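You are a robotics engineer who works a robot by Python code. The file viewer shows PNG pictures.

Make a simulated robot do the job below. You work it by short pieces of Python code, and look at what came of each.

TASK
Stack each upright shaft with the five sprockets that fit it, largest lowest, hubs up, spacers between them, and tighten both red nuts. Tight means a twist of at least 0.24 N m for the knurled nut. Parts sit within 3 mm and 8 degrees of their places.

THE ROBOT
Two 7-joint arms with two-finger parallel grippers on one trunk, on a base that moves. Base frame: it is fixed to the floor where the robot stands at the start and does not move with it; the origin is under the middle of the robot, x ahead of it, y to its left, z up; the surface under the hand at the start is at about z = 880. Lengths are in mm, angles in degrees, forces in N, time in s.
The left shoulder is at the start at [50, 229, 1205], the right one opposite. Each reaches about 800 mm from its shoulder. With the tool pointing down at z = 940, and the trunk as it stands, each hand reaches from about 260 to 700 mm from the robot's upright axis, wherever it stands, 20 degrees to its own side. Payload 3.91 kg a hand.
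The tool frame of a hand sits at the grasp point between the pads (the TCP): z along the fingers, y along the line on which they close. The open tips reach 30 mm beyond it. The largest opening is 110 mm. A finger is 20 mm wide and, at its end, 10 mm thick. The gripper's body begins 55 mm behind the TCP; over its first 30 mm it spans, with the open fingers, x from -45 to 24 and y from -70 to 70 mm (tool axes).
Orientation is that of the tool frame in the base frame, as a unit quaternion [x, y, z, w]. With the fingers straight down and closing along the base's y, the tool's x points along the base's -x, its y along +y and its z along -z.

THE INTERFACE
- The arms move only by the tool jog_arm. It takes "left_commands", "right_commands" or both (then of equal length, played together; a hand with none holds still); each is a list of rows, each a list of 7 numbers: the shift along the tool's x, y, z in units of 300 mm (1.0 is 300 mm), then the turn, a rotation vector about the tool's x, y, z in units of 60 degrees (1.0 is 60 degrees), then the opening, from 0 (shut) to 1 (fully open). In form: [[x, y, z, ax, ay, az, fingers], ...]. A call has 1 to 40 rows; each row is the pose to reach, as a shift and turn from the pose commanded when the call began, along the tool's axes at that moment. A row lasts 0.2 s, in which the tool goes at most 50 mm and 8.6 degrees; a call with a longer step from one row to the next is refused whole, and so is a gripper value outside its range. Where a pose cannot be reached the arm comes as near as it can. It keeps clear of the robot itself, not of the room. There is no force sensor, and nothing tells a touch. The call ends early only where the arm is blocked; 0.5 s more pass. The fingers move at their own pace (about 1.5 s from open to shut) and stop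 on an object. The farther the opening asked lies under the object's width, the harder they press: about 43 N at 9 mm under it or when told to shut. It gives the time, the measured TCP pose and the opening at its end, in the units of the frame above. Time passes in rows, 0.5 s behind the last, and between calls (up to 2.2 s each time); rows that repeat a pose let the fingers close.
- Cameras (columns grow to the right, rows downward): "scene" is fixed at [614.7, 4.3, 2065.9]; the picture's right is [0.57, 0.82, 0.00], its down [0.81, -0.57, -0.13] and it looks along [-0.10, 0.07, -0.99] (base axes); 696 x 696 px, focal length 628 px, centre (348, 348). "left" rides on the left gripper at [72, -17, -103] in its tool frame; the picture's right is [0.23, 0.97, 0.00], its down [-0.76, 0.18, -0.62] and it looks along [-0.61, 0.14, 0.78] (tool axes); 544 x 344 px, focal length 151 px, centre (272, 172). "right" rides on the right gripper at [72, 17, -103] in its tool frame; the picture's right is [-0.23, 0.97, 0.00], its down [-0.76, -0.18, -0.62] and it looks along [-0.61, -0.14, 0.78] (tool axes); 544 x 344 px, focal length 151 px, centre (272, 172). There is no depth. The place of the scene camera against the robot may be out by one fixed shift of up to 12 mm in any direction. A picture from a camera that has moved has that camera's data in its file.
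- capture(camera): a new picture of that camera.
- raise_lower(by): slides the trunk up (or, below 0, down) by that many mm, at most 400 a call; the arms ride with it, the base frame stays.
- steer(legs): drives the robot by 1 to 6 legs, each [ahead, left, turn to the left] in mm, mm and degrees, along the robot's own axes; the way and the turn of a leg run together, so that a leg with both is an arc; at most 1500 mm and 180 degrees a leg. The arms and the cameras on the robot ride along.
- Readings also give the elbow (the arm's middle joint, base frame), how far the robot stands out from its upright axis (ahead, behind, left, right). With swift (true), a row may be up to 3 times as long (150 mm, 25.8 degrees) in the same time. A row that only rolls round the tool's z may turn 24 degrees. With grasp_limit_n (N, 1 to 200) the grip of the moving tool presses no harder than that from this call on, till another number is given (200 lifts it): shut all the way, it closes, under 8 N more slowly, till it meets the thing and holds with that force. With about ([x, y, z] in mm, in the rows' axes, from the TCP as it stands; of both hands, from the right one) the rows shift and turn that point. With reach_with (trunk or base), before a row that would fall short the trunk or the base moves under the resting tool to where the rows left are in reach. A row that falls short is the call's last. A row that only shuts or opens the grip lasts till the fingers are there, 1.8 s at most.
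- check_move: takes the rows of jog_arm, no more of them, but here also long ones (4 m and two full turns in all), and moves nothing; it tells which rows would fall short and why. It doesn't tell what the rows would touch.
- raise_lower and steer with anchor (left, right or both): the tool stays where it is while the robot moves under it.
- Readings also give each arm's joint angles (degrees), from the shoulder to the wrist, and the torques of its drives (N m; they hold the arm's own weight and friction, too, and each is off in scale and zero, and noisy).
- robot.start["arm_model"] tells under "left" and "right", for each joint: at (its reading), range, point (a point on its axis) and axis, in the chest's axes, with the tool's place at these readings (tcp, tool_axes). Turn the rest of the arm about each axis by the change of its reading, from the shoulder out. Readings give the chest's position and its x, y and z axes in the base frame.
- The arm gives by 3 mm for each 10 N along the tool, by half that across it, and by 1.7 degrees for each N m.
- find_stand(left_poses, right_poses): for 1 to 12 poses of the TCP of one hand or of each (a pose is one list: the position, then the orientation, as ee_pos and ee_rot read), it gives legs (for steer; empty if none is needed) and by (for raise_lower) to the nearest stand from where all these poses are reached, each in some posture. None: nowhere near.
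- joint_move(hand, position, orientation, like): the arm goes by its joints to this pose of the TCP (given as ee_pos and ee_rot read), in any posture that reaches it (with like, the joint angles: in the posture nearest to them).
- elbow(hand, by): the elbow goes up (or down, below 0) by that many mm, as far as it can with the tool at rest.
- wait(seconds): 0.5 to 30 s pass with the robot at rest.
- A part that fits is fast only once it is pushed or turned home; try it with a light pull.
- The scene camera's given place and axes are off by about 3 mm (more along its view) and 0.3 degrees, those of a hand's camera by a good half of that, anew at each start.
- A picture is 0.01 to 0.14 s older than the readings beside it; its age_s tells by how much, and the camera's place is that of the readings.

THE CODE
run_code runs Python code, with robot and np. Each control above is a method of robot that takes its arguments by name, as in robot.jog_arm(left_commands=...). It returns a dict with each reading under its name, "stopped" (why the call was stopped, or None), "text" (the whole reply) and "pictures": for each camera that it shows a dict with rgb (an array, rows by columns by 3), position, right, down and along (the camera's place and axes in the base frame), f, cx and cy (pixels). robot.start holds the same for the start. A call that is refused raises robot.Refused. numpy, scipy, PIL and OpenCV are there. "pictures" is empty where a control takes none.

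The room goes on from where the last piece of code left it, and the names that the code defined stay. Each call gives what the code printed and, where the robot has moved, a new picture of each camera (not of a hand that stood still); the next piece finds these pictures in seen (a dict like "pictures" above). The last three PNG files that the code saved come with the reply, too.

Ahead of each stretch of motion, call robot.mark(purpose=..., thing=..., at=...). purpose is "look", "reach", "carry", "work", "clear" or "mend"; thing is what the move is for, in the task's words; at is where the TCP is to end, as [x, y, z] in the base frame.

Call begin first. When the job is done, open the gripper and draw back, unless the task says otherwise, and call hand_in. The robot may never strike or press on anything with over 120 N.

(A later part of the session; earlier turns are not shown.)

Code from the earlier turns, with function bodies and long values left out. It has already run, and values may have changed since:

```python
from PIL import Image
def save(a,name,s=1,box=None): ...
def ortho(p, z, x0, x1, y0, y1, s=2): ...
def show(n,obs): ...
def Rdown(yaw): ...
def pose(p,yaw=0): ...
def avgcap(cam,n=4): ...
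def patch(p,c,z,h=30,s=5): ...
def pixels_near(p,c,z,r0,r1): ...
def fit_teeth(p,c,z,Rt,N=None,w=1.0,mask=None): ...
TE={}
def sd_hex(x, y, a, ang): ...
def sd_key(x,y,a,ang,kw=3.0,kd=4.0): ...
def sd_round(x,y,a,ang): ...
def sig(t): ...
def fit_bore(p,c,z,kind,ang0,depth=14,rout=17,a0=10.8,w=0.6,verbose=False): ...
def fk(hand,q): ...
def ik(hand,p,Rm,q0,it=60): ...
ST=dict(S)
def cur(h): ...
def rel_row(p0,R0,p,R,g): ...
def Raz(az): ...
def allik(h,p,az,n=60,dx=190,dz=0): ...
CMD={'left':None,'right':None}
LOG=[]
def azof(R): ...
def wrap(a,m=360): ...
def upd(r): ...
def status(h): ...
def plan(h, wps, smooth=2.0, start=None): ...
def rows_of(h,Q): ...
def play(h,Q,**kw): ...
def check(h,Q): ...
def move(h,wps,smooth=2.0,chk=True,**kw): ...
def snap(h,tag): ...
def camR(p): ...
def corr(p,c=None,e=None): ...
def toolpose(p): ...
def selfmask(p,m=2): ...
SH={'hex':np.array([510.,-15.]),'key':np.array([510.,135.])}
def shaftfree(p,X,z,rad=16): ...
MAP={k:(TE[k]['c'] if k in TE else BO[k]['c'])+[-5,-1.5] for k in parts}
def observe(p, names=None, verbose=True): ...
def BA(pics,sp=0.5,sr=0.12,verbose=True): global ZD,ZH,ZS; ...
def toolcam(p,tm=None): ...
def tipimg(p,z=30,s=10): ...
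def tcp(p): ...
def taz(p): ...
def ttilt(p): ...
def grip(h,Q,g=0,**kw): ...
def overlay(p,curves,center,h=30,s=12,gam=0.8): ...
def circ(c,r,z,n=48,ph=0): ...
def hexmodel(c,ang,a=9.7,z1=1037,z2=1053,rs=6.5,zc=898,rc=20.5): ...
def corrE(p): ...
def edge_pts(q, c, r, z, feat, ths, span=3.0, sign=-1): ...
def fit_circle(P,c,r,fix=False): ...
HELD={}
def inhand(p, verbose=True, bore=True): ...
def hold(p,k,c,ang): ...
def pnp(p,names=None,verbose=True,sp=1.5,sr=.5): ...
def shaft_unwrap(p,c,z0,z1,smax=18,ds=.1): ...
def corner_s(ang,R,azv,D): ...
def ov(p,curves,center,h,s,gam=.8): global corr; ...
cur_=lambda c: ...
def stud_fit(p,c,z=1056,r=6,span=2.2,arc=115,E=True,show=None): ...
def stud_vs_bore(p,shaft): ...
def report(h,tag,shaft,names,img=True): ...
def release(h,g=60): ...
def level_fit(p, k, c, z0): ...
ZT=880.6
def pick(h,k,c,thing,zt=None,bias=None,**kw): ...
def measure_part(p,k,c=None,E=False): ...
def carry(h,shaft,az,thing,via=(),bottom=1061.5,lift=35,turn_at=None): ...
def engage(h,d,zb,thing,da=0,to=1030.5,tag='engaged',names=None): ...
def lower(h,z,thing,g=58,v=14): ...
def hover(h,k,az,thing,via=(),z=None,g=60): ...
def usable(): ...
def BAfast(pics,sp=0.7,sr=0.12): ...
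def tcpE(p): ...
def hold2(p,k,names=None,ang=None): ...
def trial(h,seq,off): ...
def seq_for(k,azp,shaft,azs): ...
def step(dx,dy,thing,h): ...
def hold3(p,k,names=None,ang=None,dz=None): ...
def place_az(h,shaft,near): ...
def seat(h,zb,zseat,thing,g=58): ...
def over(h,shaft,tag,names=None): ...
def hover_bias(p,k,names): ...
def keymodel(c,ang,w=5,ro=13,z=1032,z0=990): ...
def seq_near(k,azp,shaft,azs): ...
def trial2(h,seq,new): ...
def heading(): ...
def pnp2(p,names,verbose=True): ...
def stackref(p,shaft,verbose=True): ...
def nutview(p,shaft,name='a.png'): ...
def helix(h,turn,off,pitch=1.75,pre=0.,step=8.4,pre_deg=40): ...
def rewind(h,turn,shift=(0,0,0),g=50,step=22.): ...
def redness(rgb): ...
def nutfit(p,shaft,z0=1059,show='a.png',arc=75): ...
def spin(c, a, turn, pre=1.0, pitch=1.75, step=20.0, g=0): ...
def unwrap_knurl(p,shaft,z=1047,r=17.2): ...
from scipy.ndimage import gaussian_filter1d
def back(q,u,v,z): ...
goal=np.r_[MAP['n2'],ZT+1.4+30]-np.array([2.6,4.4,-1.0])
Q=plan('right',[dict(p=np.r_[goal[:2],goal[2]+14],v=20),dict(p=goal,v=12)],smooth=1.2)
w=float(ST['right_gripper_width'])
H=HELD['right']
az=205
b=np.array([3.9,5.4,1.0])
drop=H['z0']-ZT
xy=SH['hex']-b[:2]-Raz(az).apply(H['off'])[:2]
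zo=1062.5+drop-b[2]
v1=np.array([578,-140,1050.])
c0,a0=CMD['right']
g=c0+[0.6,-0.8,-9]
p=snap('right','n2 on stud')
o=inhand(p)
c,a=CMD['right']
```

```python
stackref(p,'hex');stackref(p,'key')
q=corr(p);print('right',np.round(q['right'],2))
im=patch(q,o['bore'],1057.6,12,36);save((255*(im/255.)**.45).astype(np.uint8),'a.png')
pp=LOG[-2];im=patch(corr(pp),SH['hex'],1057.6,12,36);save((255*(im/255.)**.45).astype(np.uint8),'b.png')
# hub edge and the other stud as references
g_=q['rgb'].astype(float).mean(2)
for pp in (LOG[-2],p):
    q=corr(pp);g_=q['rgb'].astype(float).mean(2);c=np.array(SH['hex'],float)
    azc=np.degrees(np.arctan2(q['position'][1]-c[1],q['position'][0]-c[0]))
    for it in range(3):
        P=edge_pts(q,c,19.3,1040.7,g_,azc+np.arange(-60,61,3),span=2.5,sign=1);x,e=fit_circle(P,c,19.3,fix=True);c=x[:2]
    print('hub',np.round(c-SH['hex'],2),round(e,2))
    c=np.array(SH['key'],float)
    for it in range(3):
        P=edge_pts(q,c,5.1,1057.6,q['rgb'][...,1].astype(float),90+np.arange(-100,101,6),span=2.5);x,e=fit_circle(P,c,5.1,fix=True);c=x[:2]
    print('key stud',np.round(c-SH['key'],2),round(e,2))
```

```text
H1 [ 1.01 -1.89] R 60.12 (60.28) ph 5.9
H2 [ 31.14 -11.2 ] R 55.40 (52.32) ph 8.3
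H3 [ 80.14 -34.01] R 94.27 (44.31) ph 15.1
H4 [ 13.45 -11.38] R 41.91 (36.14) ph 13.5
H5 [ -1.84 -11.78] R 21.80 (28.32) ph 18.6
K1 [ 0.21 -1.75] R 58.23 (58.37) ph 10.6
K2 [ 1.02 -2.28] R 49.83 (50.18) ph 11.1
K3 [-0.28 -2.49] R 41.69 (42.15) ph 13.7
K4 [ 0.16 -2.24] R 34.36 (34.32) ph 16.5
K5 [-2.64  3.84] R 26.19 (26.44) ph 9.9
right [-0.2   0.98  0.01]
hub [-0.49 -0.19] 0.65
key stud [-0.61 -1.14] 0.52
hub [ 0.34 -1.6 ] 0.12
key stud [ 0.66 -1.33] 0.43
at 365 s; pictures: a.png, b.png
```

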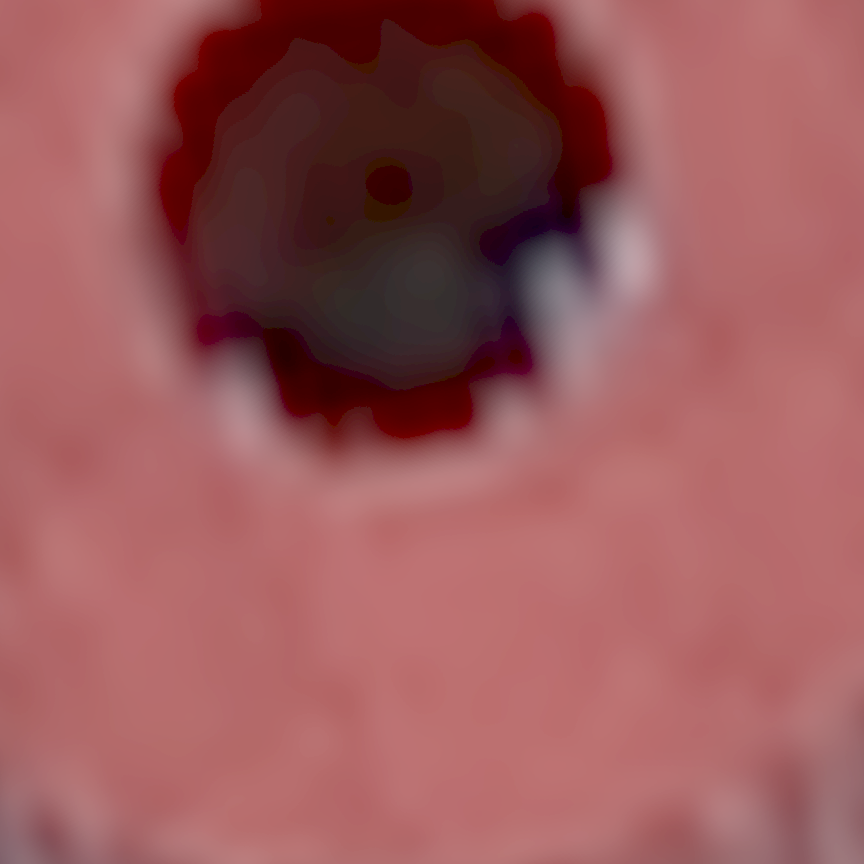

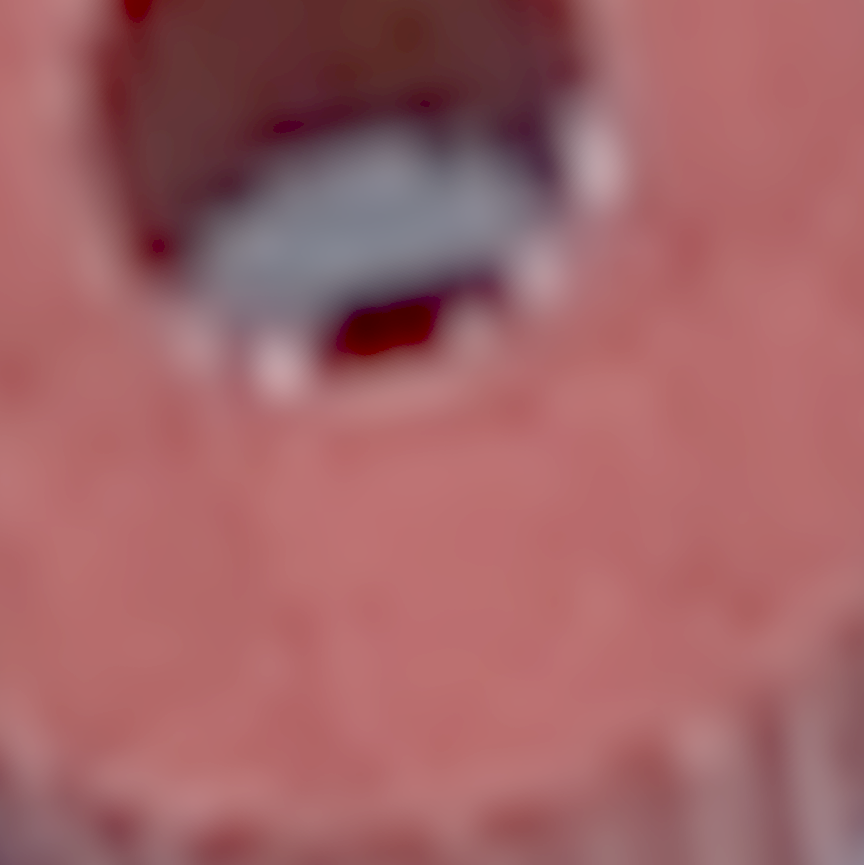

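```python
c0,a0=CMD['right'];g=c0+[-0.6,1.4,0.5]
robot.mark(purpose='carry',thing='red nut',at=[float(v) for v in g])
move('right',[dict(p=g,az=a0+26,w=6.5)],smooth=1)
p=snap('right','n2 on stud2');p['E']=np.zeros(6);o=inhand(p);nutview(p,'hex')
```

```text
right meas [ 511.5  -18.2 1086.3] az -129.3 tilt [0.01 0.26] w 34.0 q [  98   12  -86  101  -81   94 -154] tq [11.26, 0.33, 5.91, -1.44, -0.12, -0.19, 0.0] | meas-cmd [5.  2.8 1.7] daz -0.3 | chest [139.4, 42.6, 1205.5] t 366.7 stopped None
TCP [ 511.56  -18.02 1086.  ] az -129.34 tilt [0.05 0.23] {'pred': [511.94, -17.95], 'pang': 79.06, 'bore': [511.84, -18.05], 'bang': 79.06, 'a': 6.17, 'bottom': 1054.48}
at 367 s; pictures: scene, right, a.png
```

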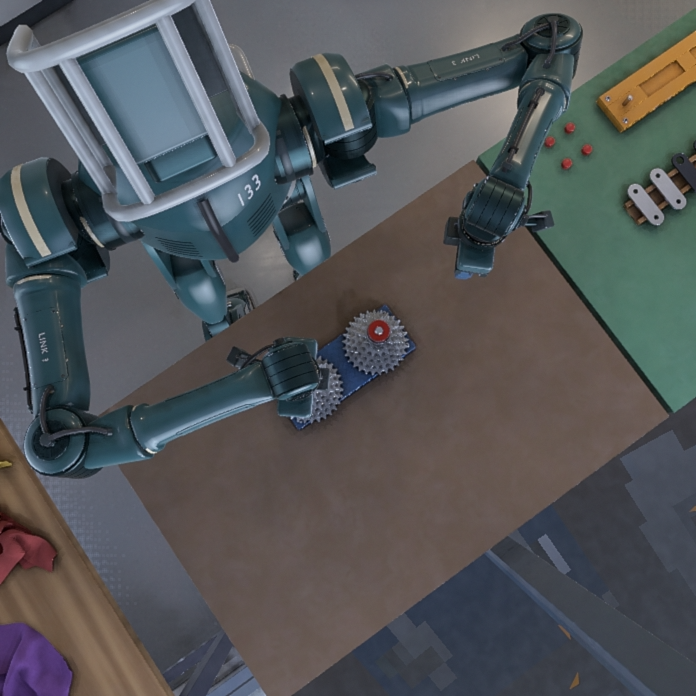

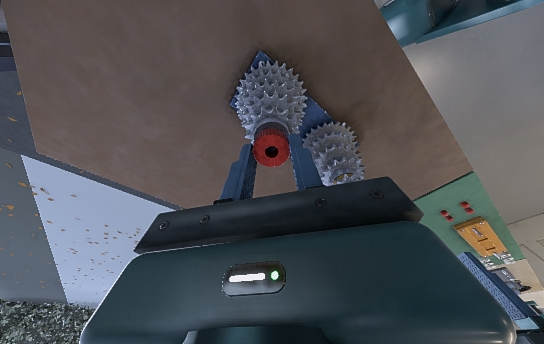

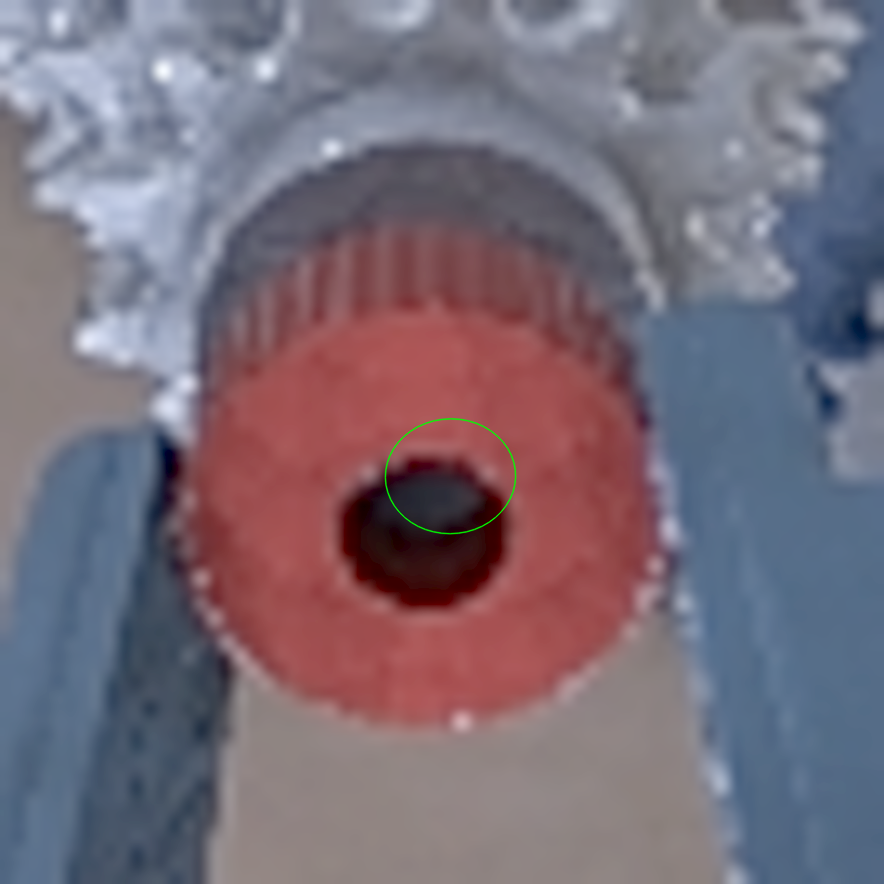

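```python
c,a=CMD['right'];g=c+[0,0.1,-6.6]
Q=np.vstack([[np.r_[c+(g-c)*f,a,0] for f in (.4,.75,1)],spin(g,a,324,pre=0.8,step=18)])
print(len(Q),check('right',Q))
robot.mark(purpose='work',thing='red nut',at=[float(v) for v in Q[-1,:3]])
play('right',Q);status('right')
p=snap('right','n2 stroke1');nutfit(p,'hex')
print(ST.get("right joints allow a turn about the tool's z of"))
```

```text
24 every row is in reach
right meas [ 510.7  -16.5 1078.4] az -93.4 tilt [0.01 0.32] w 34.0 q [ 122    8 -112  102  -60   69  162] tq [9.37, 2.65, 2.94, -1.92, 0.33, 0.07, 0.0] | meas-cmd [4.2 4.4 2.8] daz -0.4 | chest [140.0, 43.6, 1206.0] t 371.9 stopped None
stud [-0.23 -1.16] r 5.79 nut [-0.03 -0.44] r 17.50 e 0.08 top z 1059.60 TCP [ 510.61  -16.01 1077.44] stud in tool [1.72 0.09]
[50.0, -340.0]
at 372 s; pictures: scene, right, a.png
```

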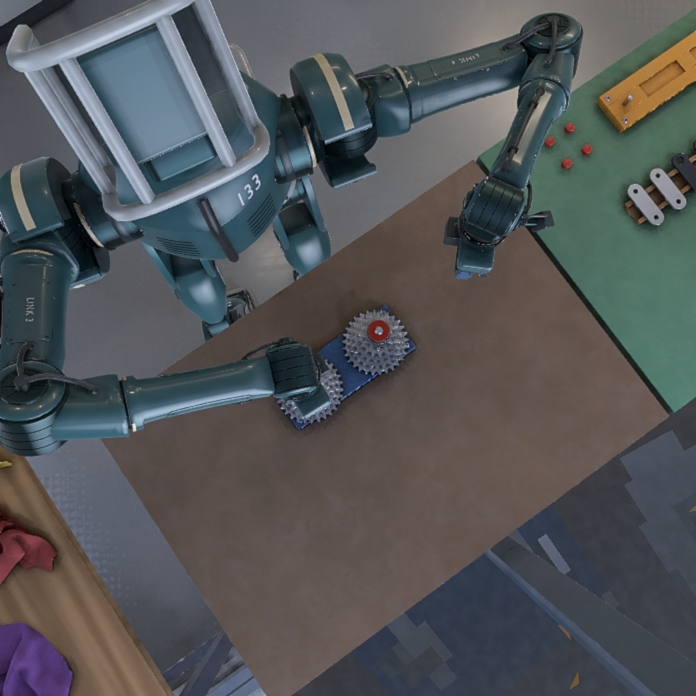

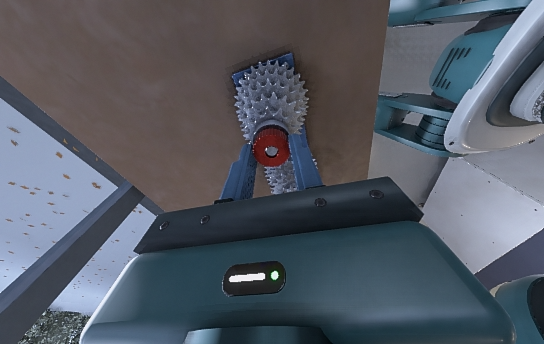

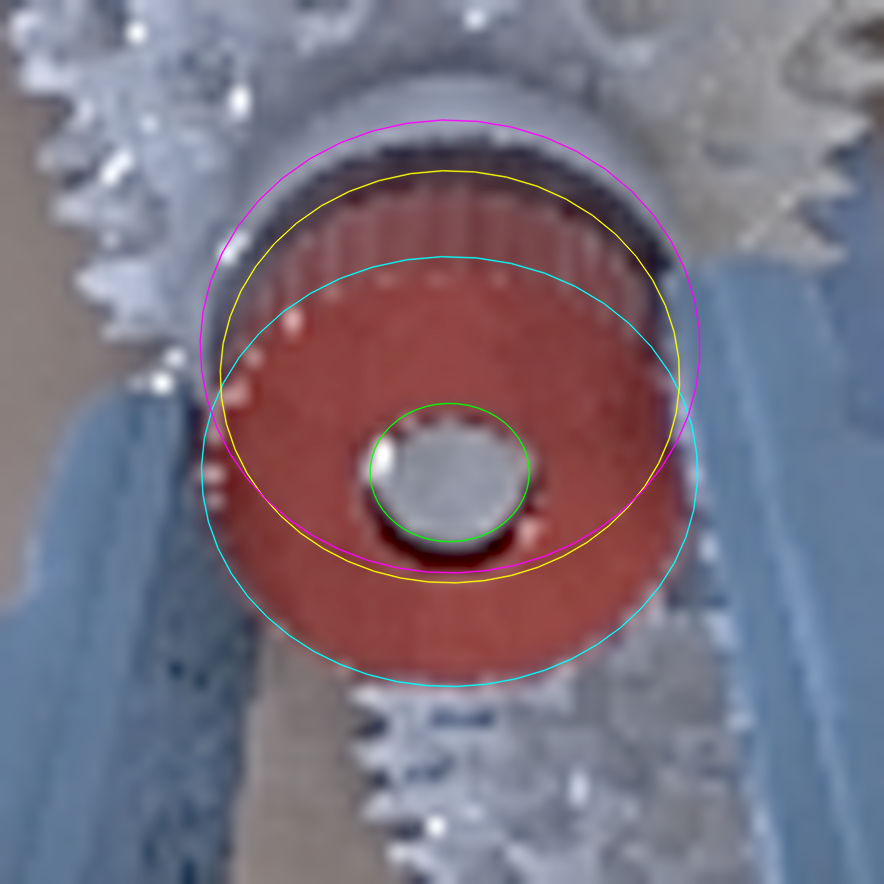

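```python
for i,sh in enumerate([(0,0,2.8),(0,0,0)]):
    Q=rewind('right',324,shift=sh,g=46)
    c,a=Q[-1,:3],Q[-1,3]
    Q=np.vstack([Q,np.r_[c,a,0],spin(c,a,324,pre=0.0)])
    t=check('right',Q);print(len(Q),t)
    if 'every row' not in t: break
    robot.mark(purpose='work',thing='red nut',at=[float(v) for v in Q[-1,:3]])
    play('right',Q,grasp_limit_n=22);status('right')
    p=snap('right','n2 stroke%d'%(i+2));cs,zt,off=nutfit(p,'hex',z0=1057-1.5*i,show='ab'[i]+'.png')
    if not 33<float(ST['right_gripper_width'])<37 or zt>1058.8-1.2*i: break
```

```text
37 every row is in reach
right meas [ 511.   -18.9 1077. ] az -93.5 tilt [0.09 0.24] w 34.9 q [ 122    8 -111  101  -61   70  162] tq [10.23, 2.72, 4.64, -2.61, -0.1, -0.58, 0.01] | meas-cmd [4.5 2.  0.2] daz -0.5 | chest [139.7, 43.0, 1203.8] t 380.9 stopped None
stud [ 0.2  -0.34] r 5.87 nut [0.5  0.93] r 17.68 e 0.12 top z 1058.59 TCP [ 510.89  -16.44 1078.42] stud in tool [ 0.4  -0.01]
37 every row is in reach
right meas [ 510.1  -16.2 1076.1] az -93.2 tilt [0.41 0.07] w 35.2 q [ 121    8 -111  102  -62   70  163] tq [10.25, 0.99, 5.33, -2.53, 0.8, -0.41, 0.04] | meas-cmd [3.6 4.7 0.8] daz -0.2 | chest [139.8, 42.1, 1204.8] t 389.7 stopped None
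stud [-0.43 -2.27] r 5.85 nut [-0.04 -0.85] r 17.49 e 0.11 top z 1057.06 TCP [ 510.59  -16.79 1074.7 ] stud in tool [1.95 0.39]
at 390 s; pictures: scene, a.png, b.png
```

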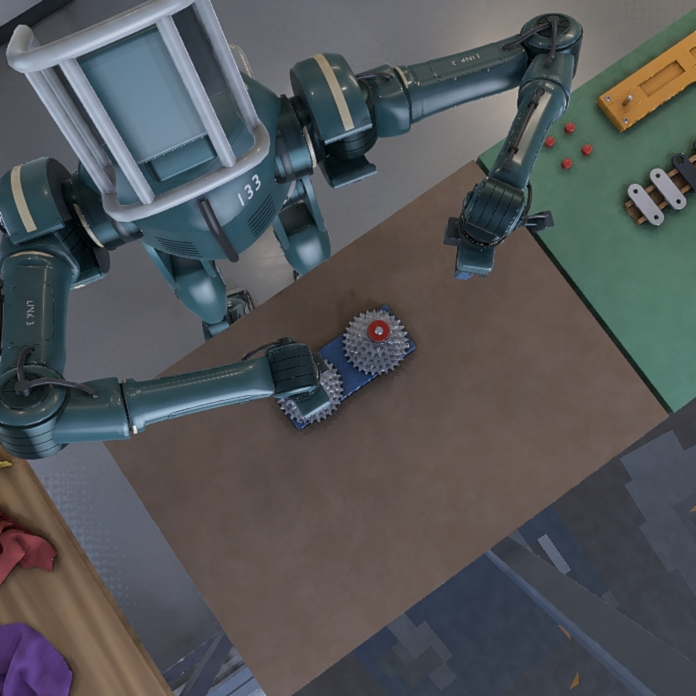

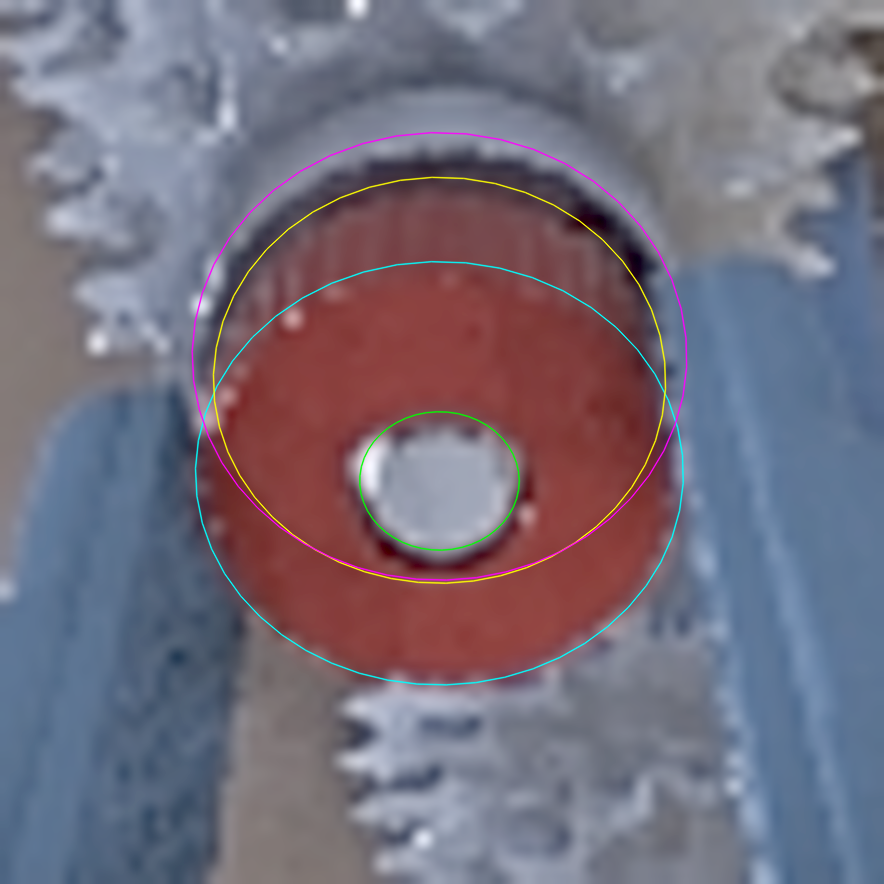

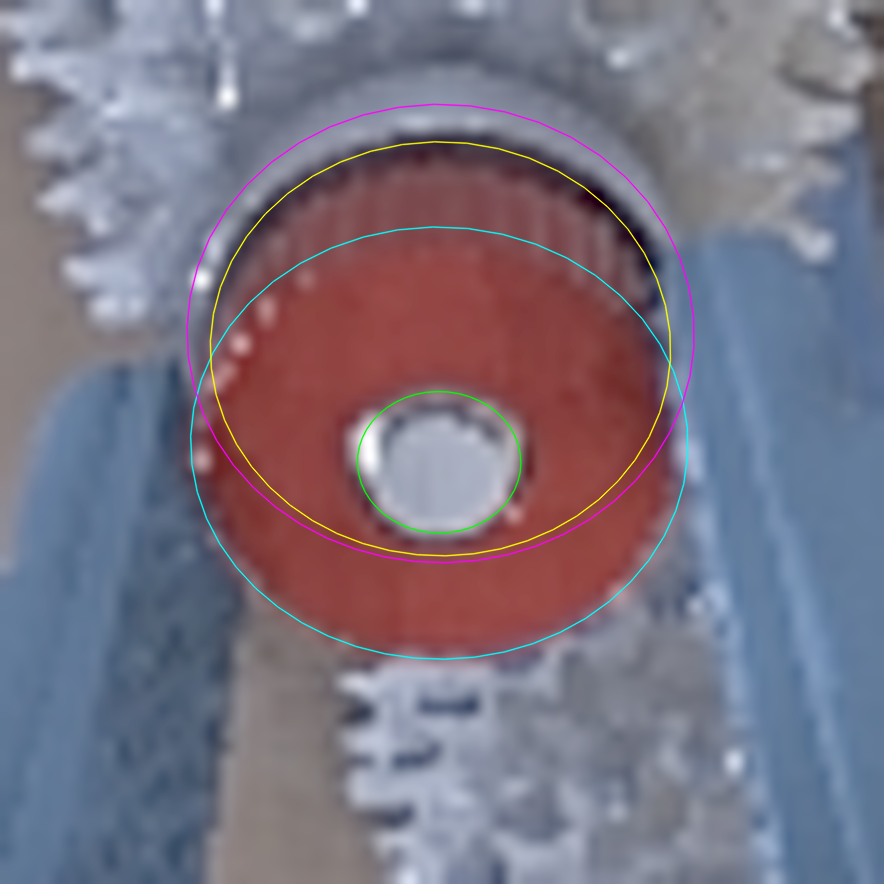

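```python
Q=rewind('right',324,shift=(0,-0.2,0.8),g=46)
c,a=Q[-1,:3],Q[-1,3]
Q=np.vstack([Q,np.r_[c,a,0],spin(c,a,324,pre=0.0)])
t=check('right',Q);print(len(Q),t)
robot.mark(purpose='work',thing='red nut',at=[float(v) for v in Q[-1,:3]])
play('right',Q,grasp_limit_n=22);status('right')
p=snap('right','n2 stroke4');cs,zt,off=nutfit(p,'hex',z0=1054.5)
```

```text
37 every row is in reach
right meas [ 510.4  -16.9 1075.7] az -93.2 tilt [0.33 0.31] w 34.7 q [ 120    8 -110  102  -63   71  163] tq [10.31, 1.51, 5.22, -1.99, 0.55, -0.43, 0.03] | meas-cmd [3.9 4.2 1.2] daz -0.2 | chest [140.8, 42.3, 1206.3] t 398.5 stopped None
stud [ 0.48 -1.28] r 5.97 nut [ 0.7  -0.08] r 17.31 e 0.14 top z 1055.47 TCP [ 511.51  -15.78 1073.88] stud in tool [2.17 0.35]
at 398 s; pictures: scene, a.png
```

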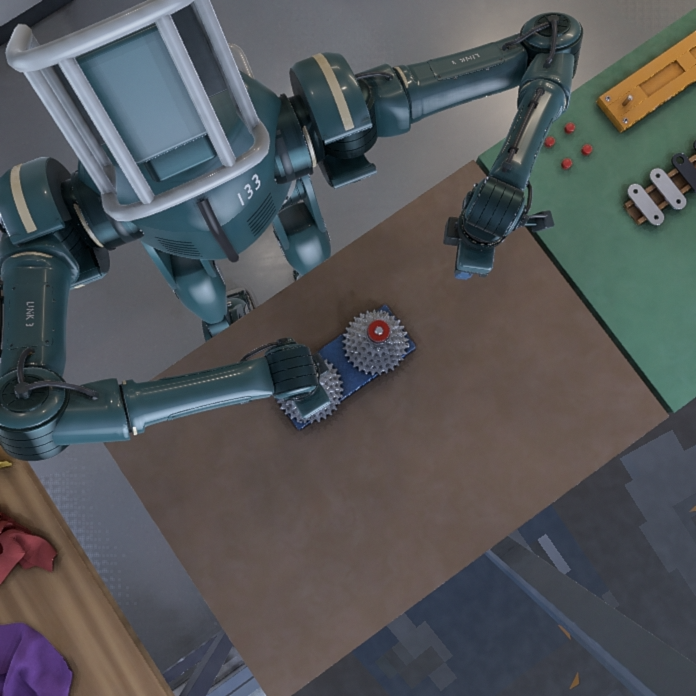

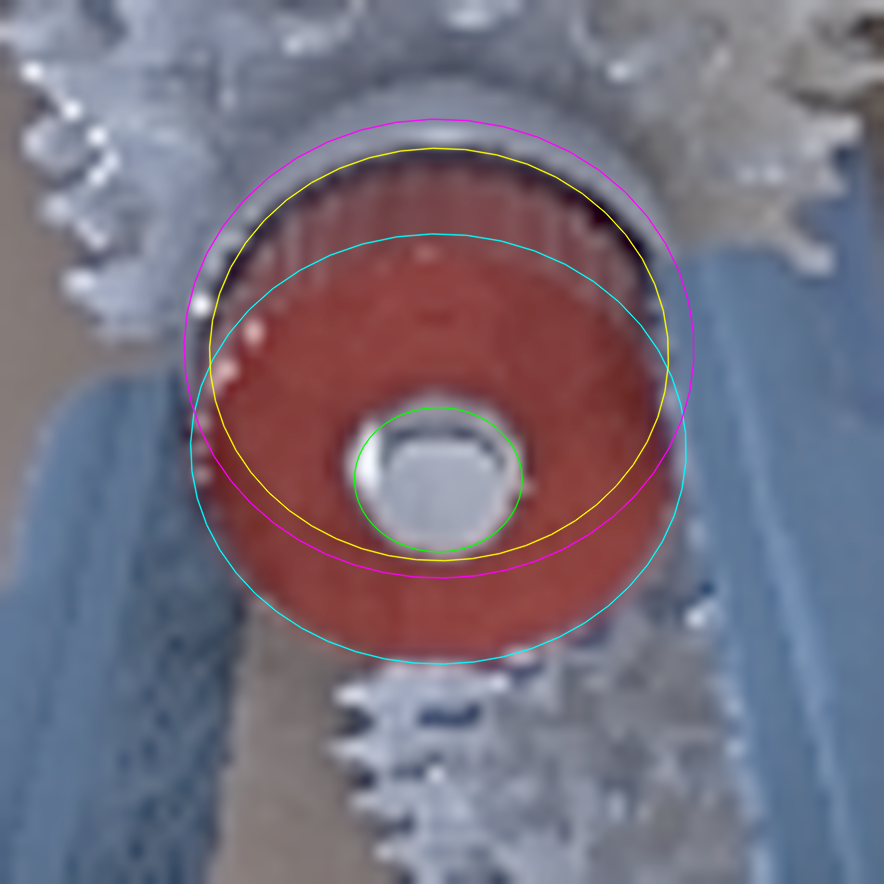

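```python
Q=rewind('right',324,shift=(0,-0.2,0.4),g=46)
c,a=Q[-1,:3],Q[-1,3]
Q=np.vstack([Q,np.r_[c,a,0],spin(c,a,200,pre=0.0,step=19)])
t=check('right',Q);print(len(Q),t)
robot.mark(purpose='work',thing='red nut',at=[float(v) for v in Q[-1,:3]])
play('right',Q,grasp_limit_n=26);status('right')
p=snap('right','n2 stroke5a');cs,zt,off=nutfit(p,'hex',z0=1053.5)
```

```text
31 every row is in reach
right meas [ 510.6  -17.  1074.8] az 31.2 tilt [0.3 0.2] w 34.3 q [107  12 -97 102 -74  83  44] tq [9.77, 1.17, 4.61, -1.3, 0.75, -0.44, 0.41] | meas-cmd [4.1 4.3 0.9] daz 0.2 | chest [140.6, 42.2, 1206.0] t 406.3 stopped None
stud [ 0.53 -0.17] r 5.86 nut [-0.36 -0.34] r 17.25 e 0.76 top z 1053.98 TCP [ 510.27  -16.85 1074.49] stud in tool [0.82 0.27]
at 406 s; pictures: scene, right, a.png
```

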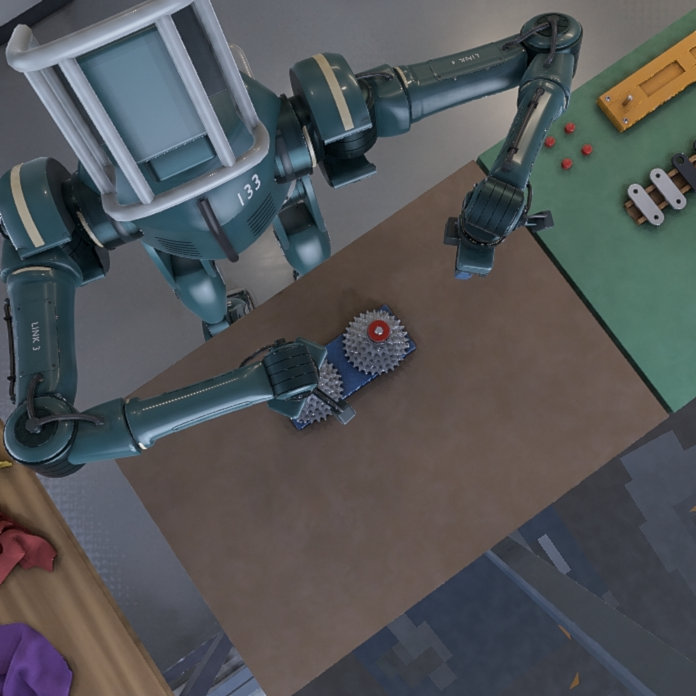

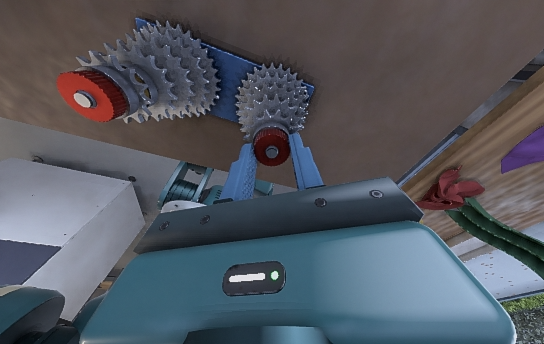

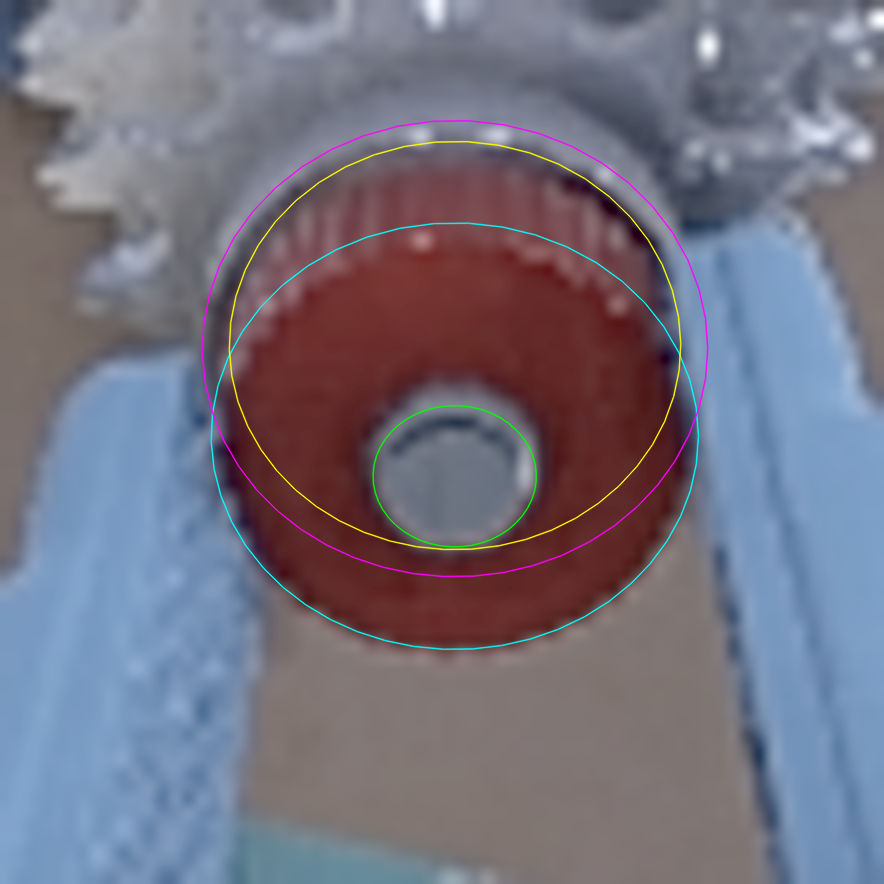

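```python
c,a=CMD['right'];Q=np.array([np.r_[c,a-x,0] for x in (4,9,14)])
robot.mark(purpose='work',thing='red nut',at=[float(v) for v in c])
play('right',Q,grasp_limit_n=33);status('right')
p=snap('right','n2 snug')
ims=[]
for l in LOG:
    if l['tag'] in('n2 stroke5a','n2 snug'):
        th_,g,azc=unwrap_knurl(l,'hex',r=17.8);hp=g-gaussian_filter1d(g,25,axis=1);ims.append(np.clip(128+hp*7,0,255))
        s=hp[40:110].mean(0)*np.hanning(len(th_));Ns=np.arange(20,80);Fs=[np.sum(s*np.exp(-1j*n*np.radians(th_))) for n in Ns];i=np.argmax(np.abs(Fs));print(l['tag'],'azc %.1f'%azc,Ns[i],abs(Fs[i]),np.degrees(np.angle(Fs[i])),'N36 phase',np.degrees(np.angle(Fs[16])))
save(np.repeat(np.vstack(ims)[...,None],3,2).astype(np.uint8),'a.png',2)
save(LOG[-2]['rgb'],'b.png',6,(45,10,245,135))
```

```text
right meas [ 509.   -18.2 1075.2] az 17.4 tilt [0.21 0.15] w 34.2 q [108  12 -98 102 -73  82  57] tq [10.12, 2.13, 5.6, -2.73, 0.11, -0.3, 0.25] | meas-cmd [2.5 3.1 1.3] daz 0.4 | chest [140.5, 42.3, 1205.9] t 407.1 stopped None
stud [ 0.53 -0.17] r 5.86 nut [-0.69 -0.46] r 17.27 e 0.77 top z 1053.99 TCP [ 510.27  -16.85 1074.49] stud in tool [0.82 0.27]
n2 stroke5a azc 17.8 42 455.72656485351064 -97.73396171603063 N36 phase 98.00030866657896
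stud [ 2.58 -0.4 ] r 5.99 nut [ 1.08 -0.49] r 17.34 e 0.57 top z 1054.44 TCP [ 511.3   -17.15 1074.2 ] stud in tool [1.92 0.29]
n2 snug azc 3.9 35 425.17912363387575 -26.860907859311563 N36 phase -27.019583634807457
at 407 s; pictures: scene, right, a.png, b.png
```

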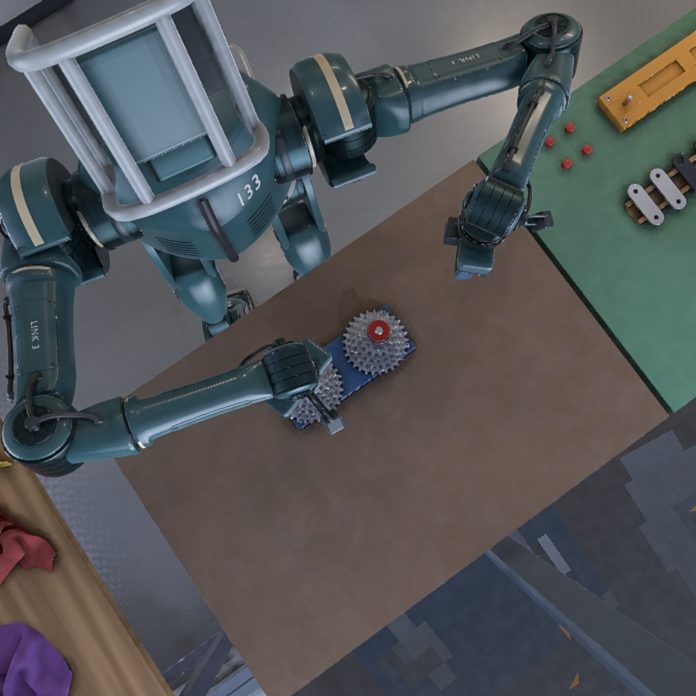

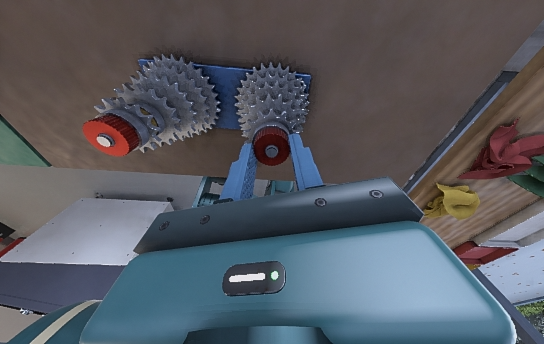

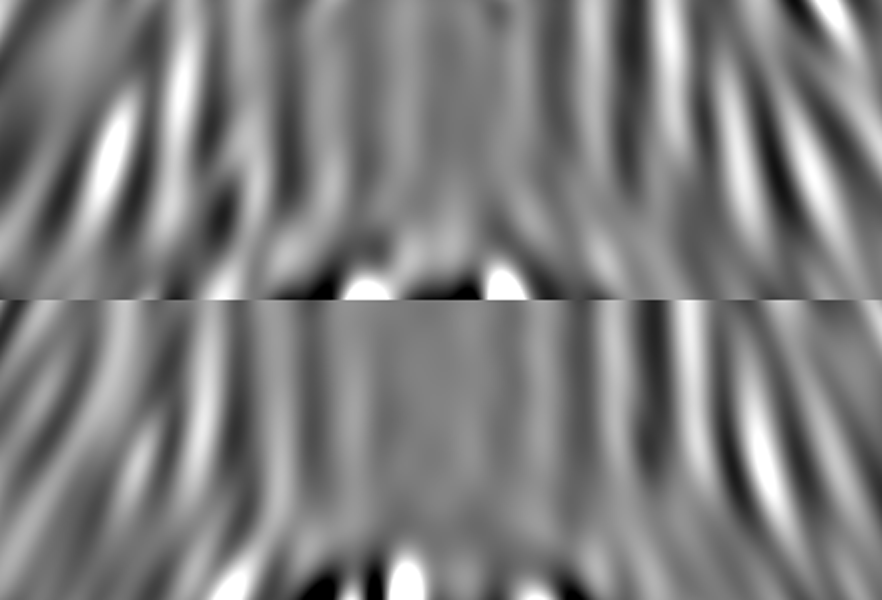

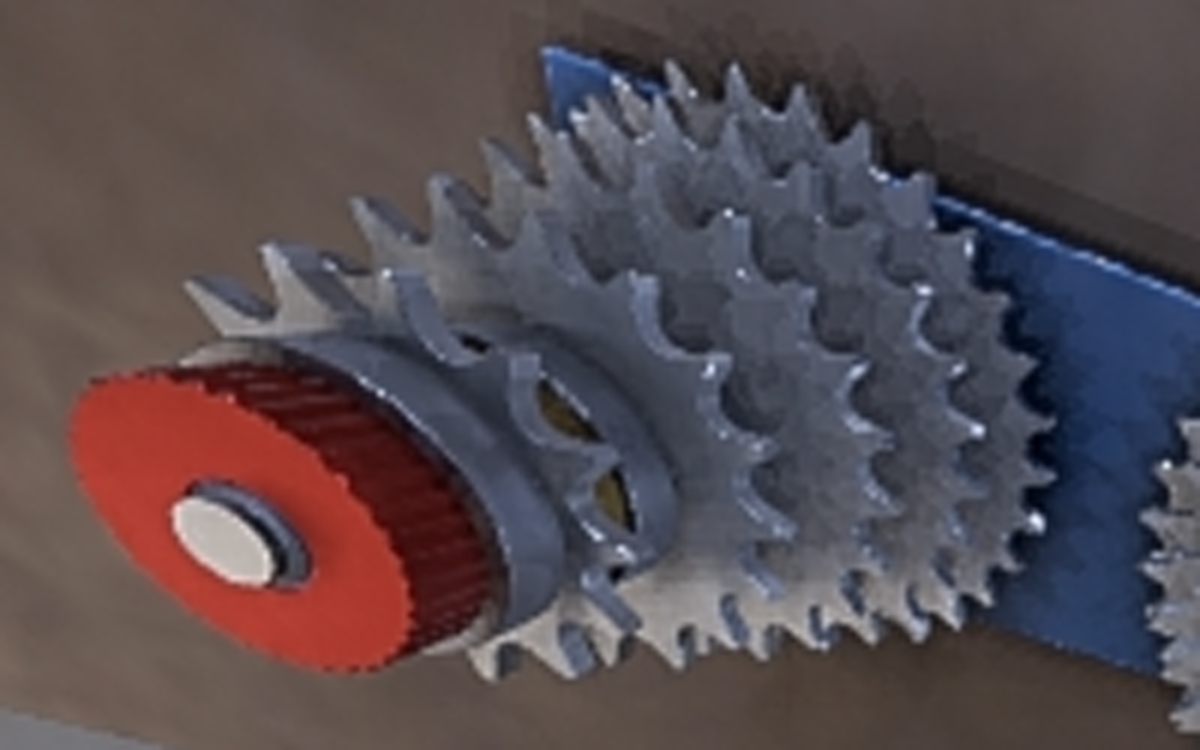

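```python
for i in range(6):
    r=robot.wait(seconds=0.5);upd(r);pp,R=cur('right')
    print(r['clock'],r['right_joint torques'],r['right_gripper_width'],'az %.2f'%azof(R),r['right_joint angles'][-1],'| left j7',r['left_joint torques'][-1])
```

```text
407.6 [10.41, 1.76, 5.54, -2.42, -0.34, -0.43, 0.23] 34.5 az 17.25 57.3 | left j7 -0.05
408.1 [10.93, 1.41, 5.57, -2.66, -0.38, -0.25, 0.21] 34.5 az 17.25 57.3 | left j7 -0.04
408.6 [10.76, 2.37, 5.59, -2.62, -0.46, -0.52, 0.12] 34.5 az 17.25 57.3 | left j7 -0.04
409.1 [10.87, 2.08, 5.69, -2.61, -0.51, -0.41, 0.12] 34.5 az 17.14 57.4 | left j7 -0.02
409.7 [10.79, 1.87, 5.45, -2.49, -0.54, -0.3, 0.23] 34.5 az 17.14 57.4 | left j7 -0.04
410.2 [10.94, 1.42, 5.45, -3.13, -0.44, -0.27, 0.18] 34.5 az 17.14 57.4 | left j7 -0.04
at 410 s; pictures: scene
```

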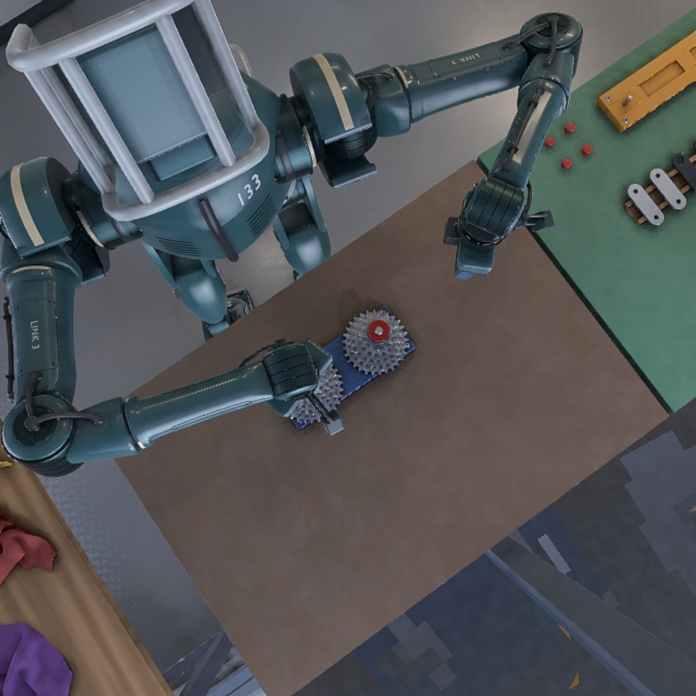

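```python
c,a=CMD['right'];p0=snap('right','n2 pre')
robot.mark(purpose='work',thing='red nut',at=[float(v) for v in c])
play('right',np.array([np.r_[c,a,0],np.r_[c,a-2,0],np.r_[c,a-4,0]]),grasp_limit_n=200);status('right')
p=snap('right','n2 snug2')
def knurlcmp(ps,shaft,gain=7):
    ims=[];S=[]
    for l in ps:
        th_,g,azc=unwrap_knurl(l,shaft,r=17.8);hp=g-gaussian_filter1d(g,25,axis=1);ims.append(np.clip(128+hp*gain,0,255));S.append(hp[30:100].mean(0));print('azc %.2f'%azc)
    for i in range(len(S)-1):
        sh=np.arange(-20,21);w=np.hanning(len(th_));cc=[np.sum(w*S[i]*np.roll(S[i+1],-k)) for k in sh];print('pattern shift',sh[np.argmax(cc)]*.25)
    save(np.repeat(np.vstack(ims)[...,None],3,2).astype(np.uint8),'a.png',2)
knurlcmp([p0,p],'hex')
```

```text
right meas [ 509.7  -17.5 1074.3] az 13.7 tilt [0.31 0.27] w 34.4 q [108  11 -98 102 -73  82  61] tq [10.75, 1.5, 5.11, -2.92, 0.15, -0.2, 0.52] | meas-cmd [3.2 3.8 0.4] daz 0.7 | chest [140.5, 42.2, 1205.9] t 411.1 stopped None
stud [2.3  1.56] r 5.98 nut [0.53 1.51] r 17.03 e 0.67 top z 1054.38 TCP [ 510.71  -15.26 1073.72] stud in tool [2.23 0.37]
azc 3.24
stud [ 0.98 -0.51] r 5.71 nut [-0.59 -0.42] r 17.01 e 0.69 top z 1054.07 TCP [ 510.5   -16.95 1073.81] stud in tool [1.08 0.31]
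azc 0.25
pattern shift 2.75
at 411 s; pictures: scene, right, a.png
```

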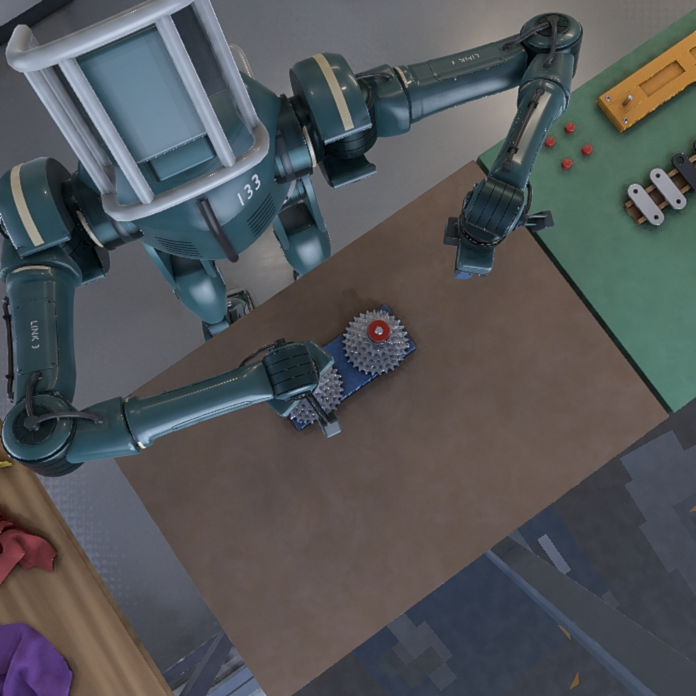

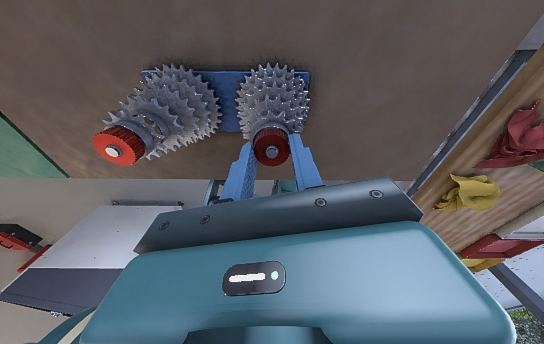

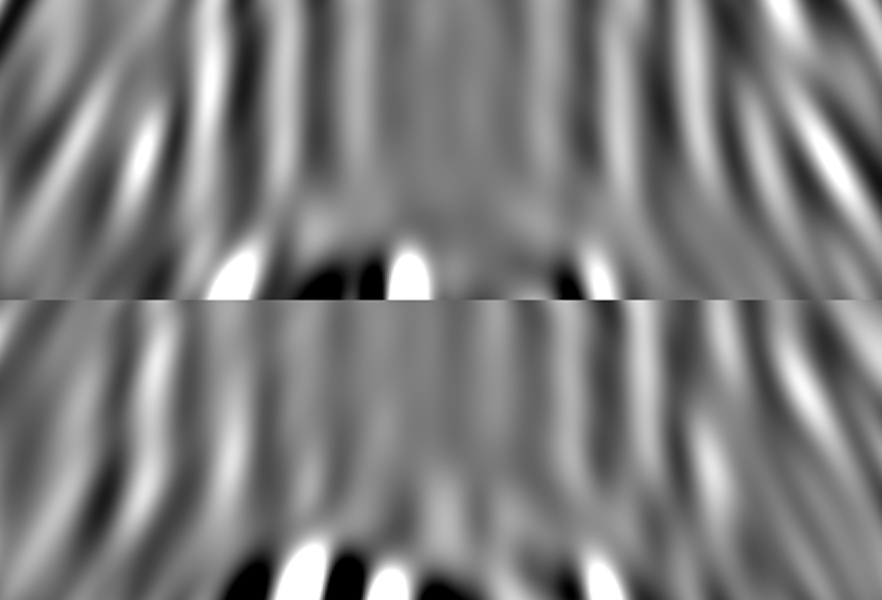

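```python
c,a=CMD['right'];goal=np.array([540.,-210.,1115.])
robot.mark(purpose='clear',thing='red nut',at=[float(v) for v in goal])
release('right',58)
move('right',[dict(z=1108,v=25),dict(p=goal,az=a-15)],smooth=1.6)
p=snap('right','final');sc=avgcap('scene')
save(sc['rgb'],'a.png',6,(255,295,430,440))
pp=[l for l in LOG if l['tag']=='n2 snug2'][0]
save(pp['rgb'],'b.png',5,(80,50,325,180))
save(p['rgb'],'c.png',3)
```

```text
right meas [ 509.7  -17.5 1074.3] az 12.5 tilt [0.22 0.14] w 58.2 q [108  11 -98 102 -73  82  62] tq [11.07, 1.69, 5.09, -2.03, -0.2, -0.15, 0.04] | meas-cmd [3.2 3.8 0.4] daz -0.5 | chest [140.5, 42.4, 1205.9] t 411.9 stopped None
right meas [ 542.9 -205.8 1113.9] az -2.2 tilt [0.01 0.46] w 58.2 q [ 112   38 -101  101  -72   90   50] tq [11.08, -1.24, 5.48, -2.07, -0.19, -0.19, 0.1] | meas-cmd [ 2.9  4.2 -1.1] daz -0.2 | chest [140.1, 43.4, 1205.2] t 414.3 stopped None
at 414 s; pictures: scene, right, a.png, b.png, c.png
```

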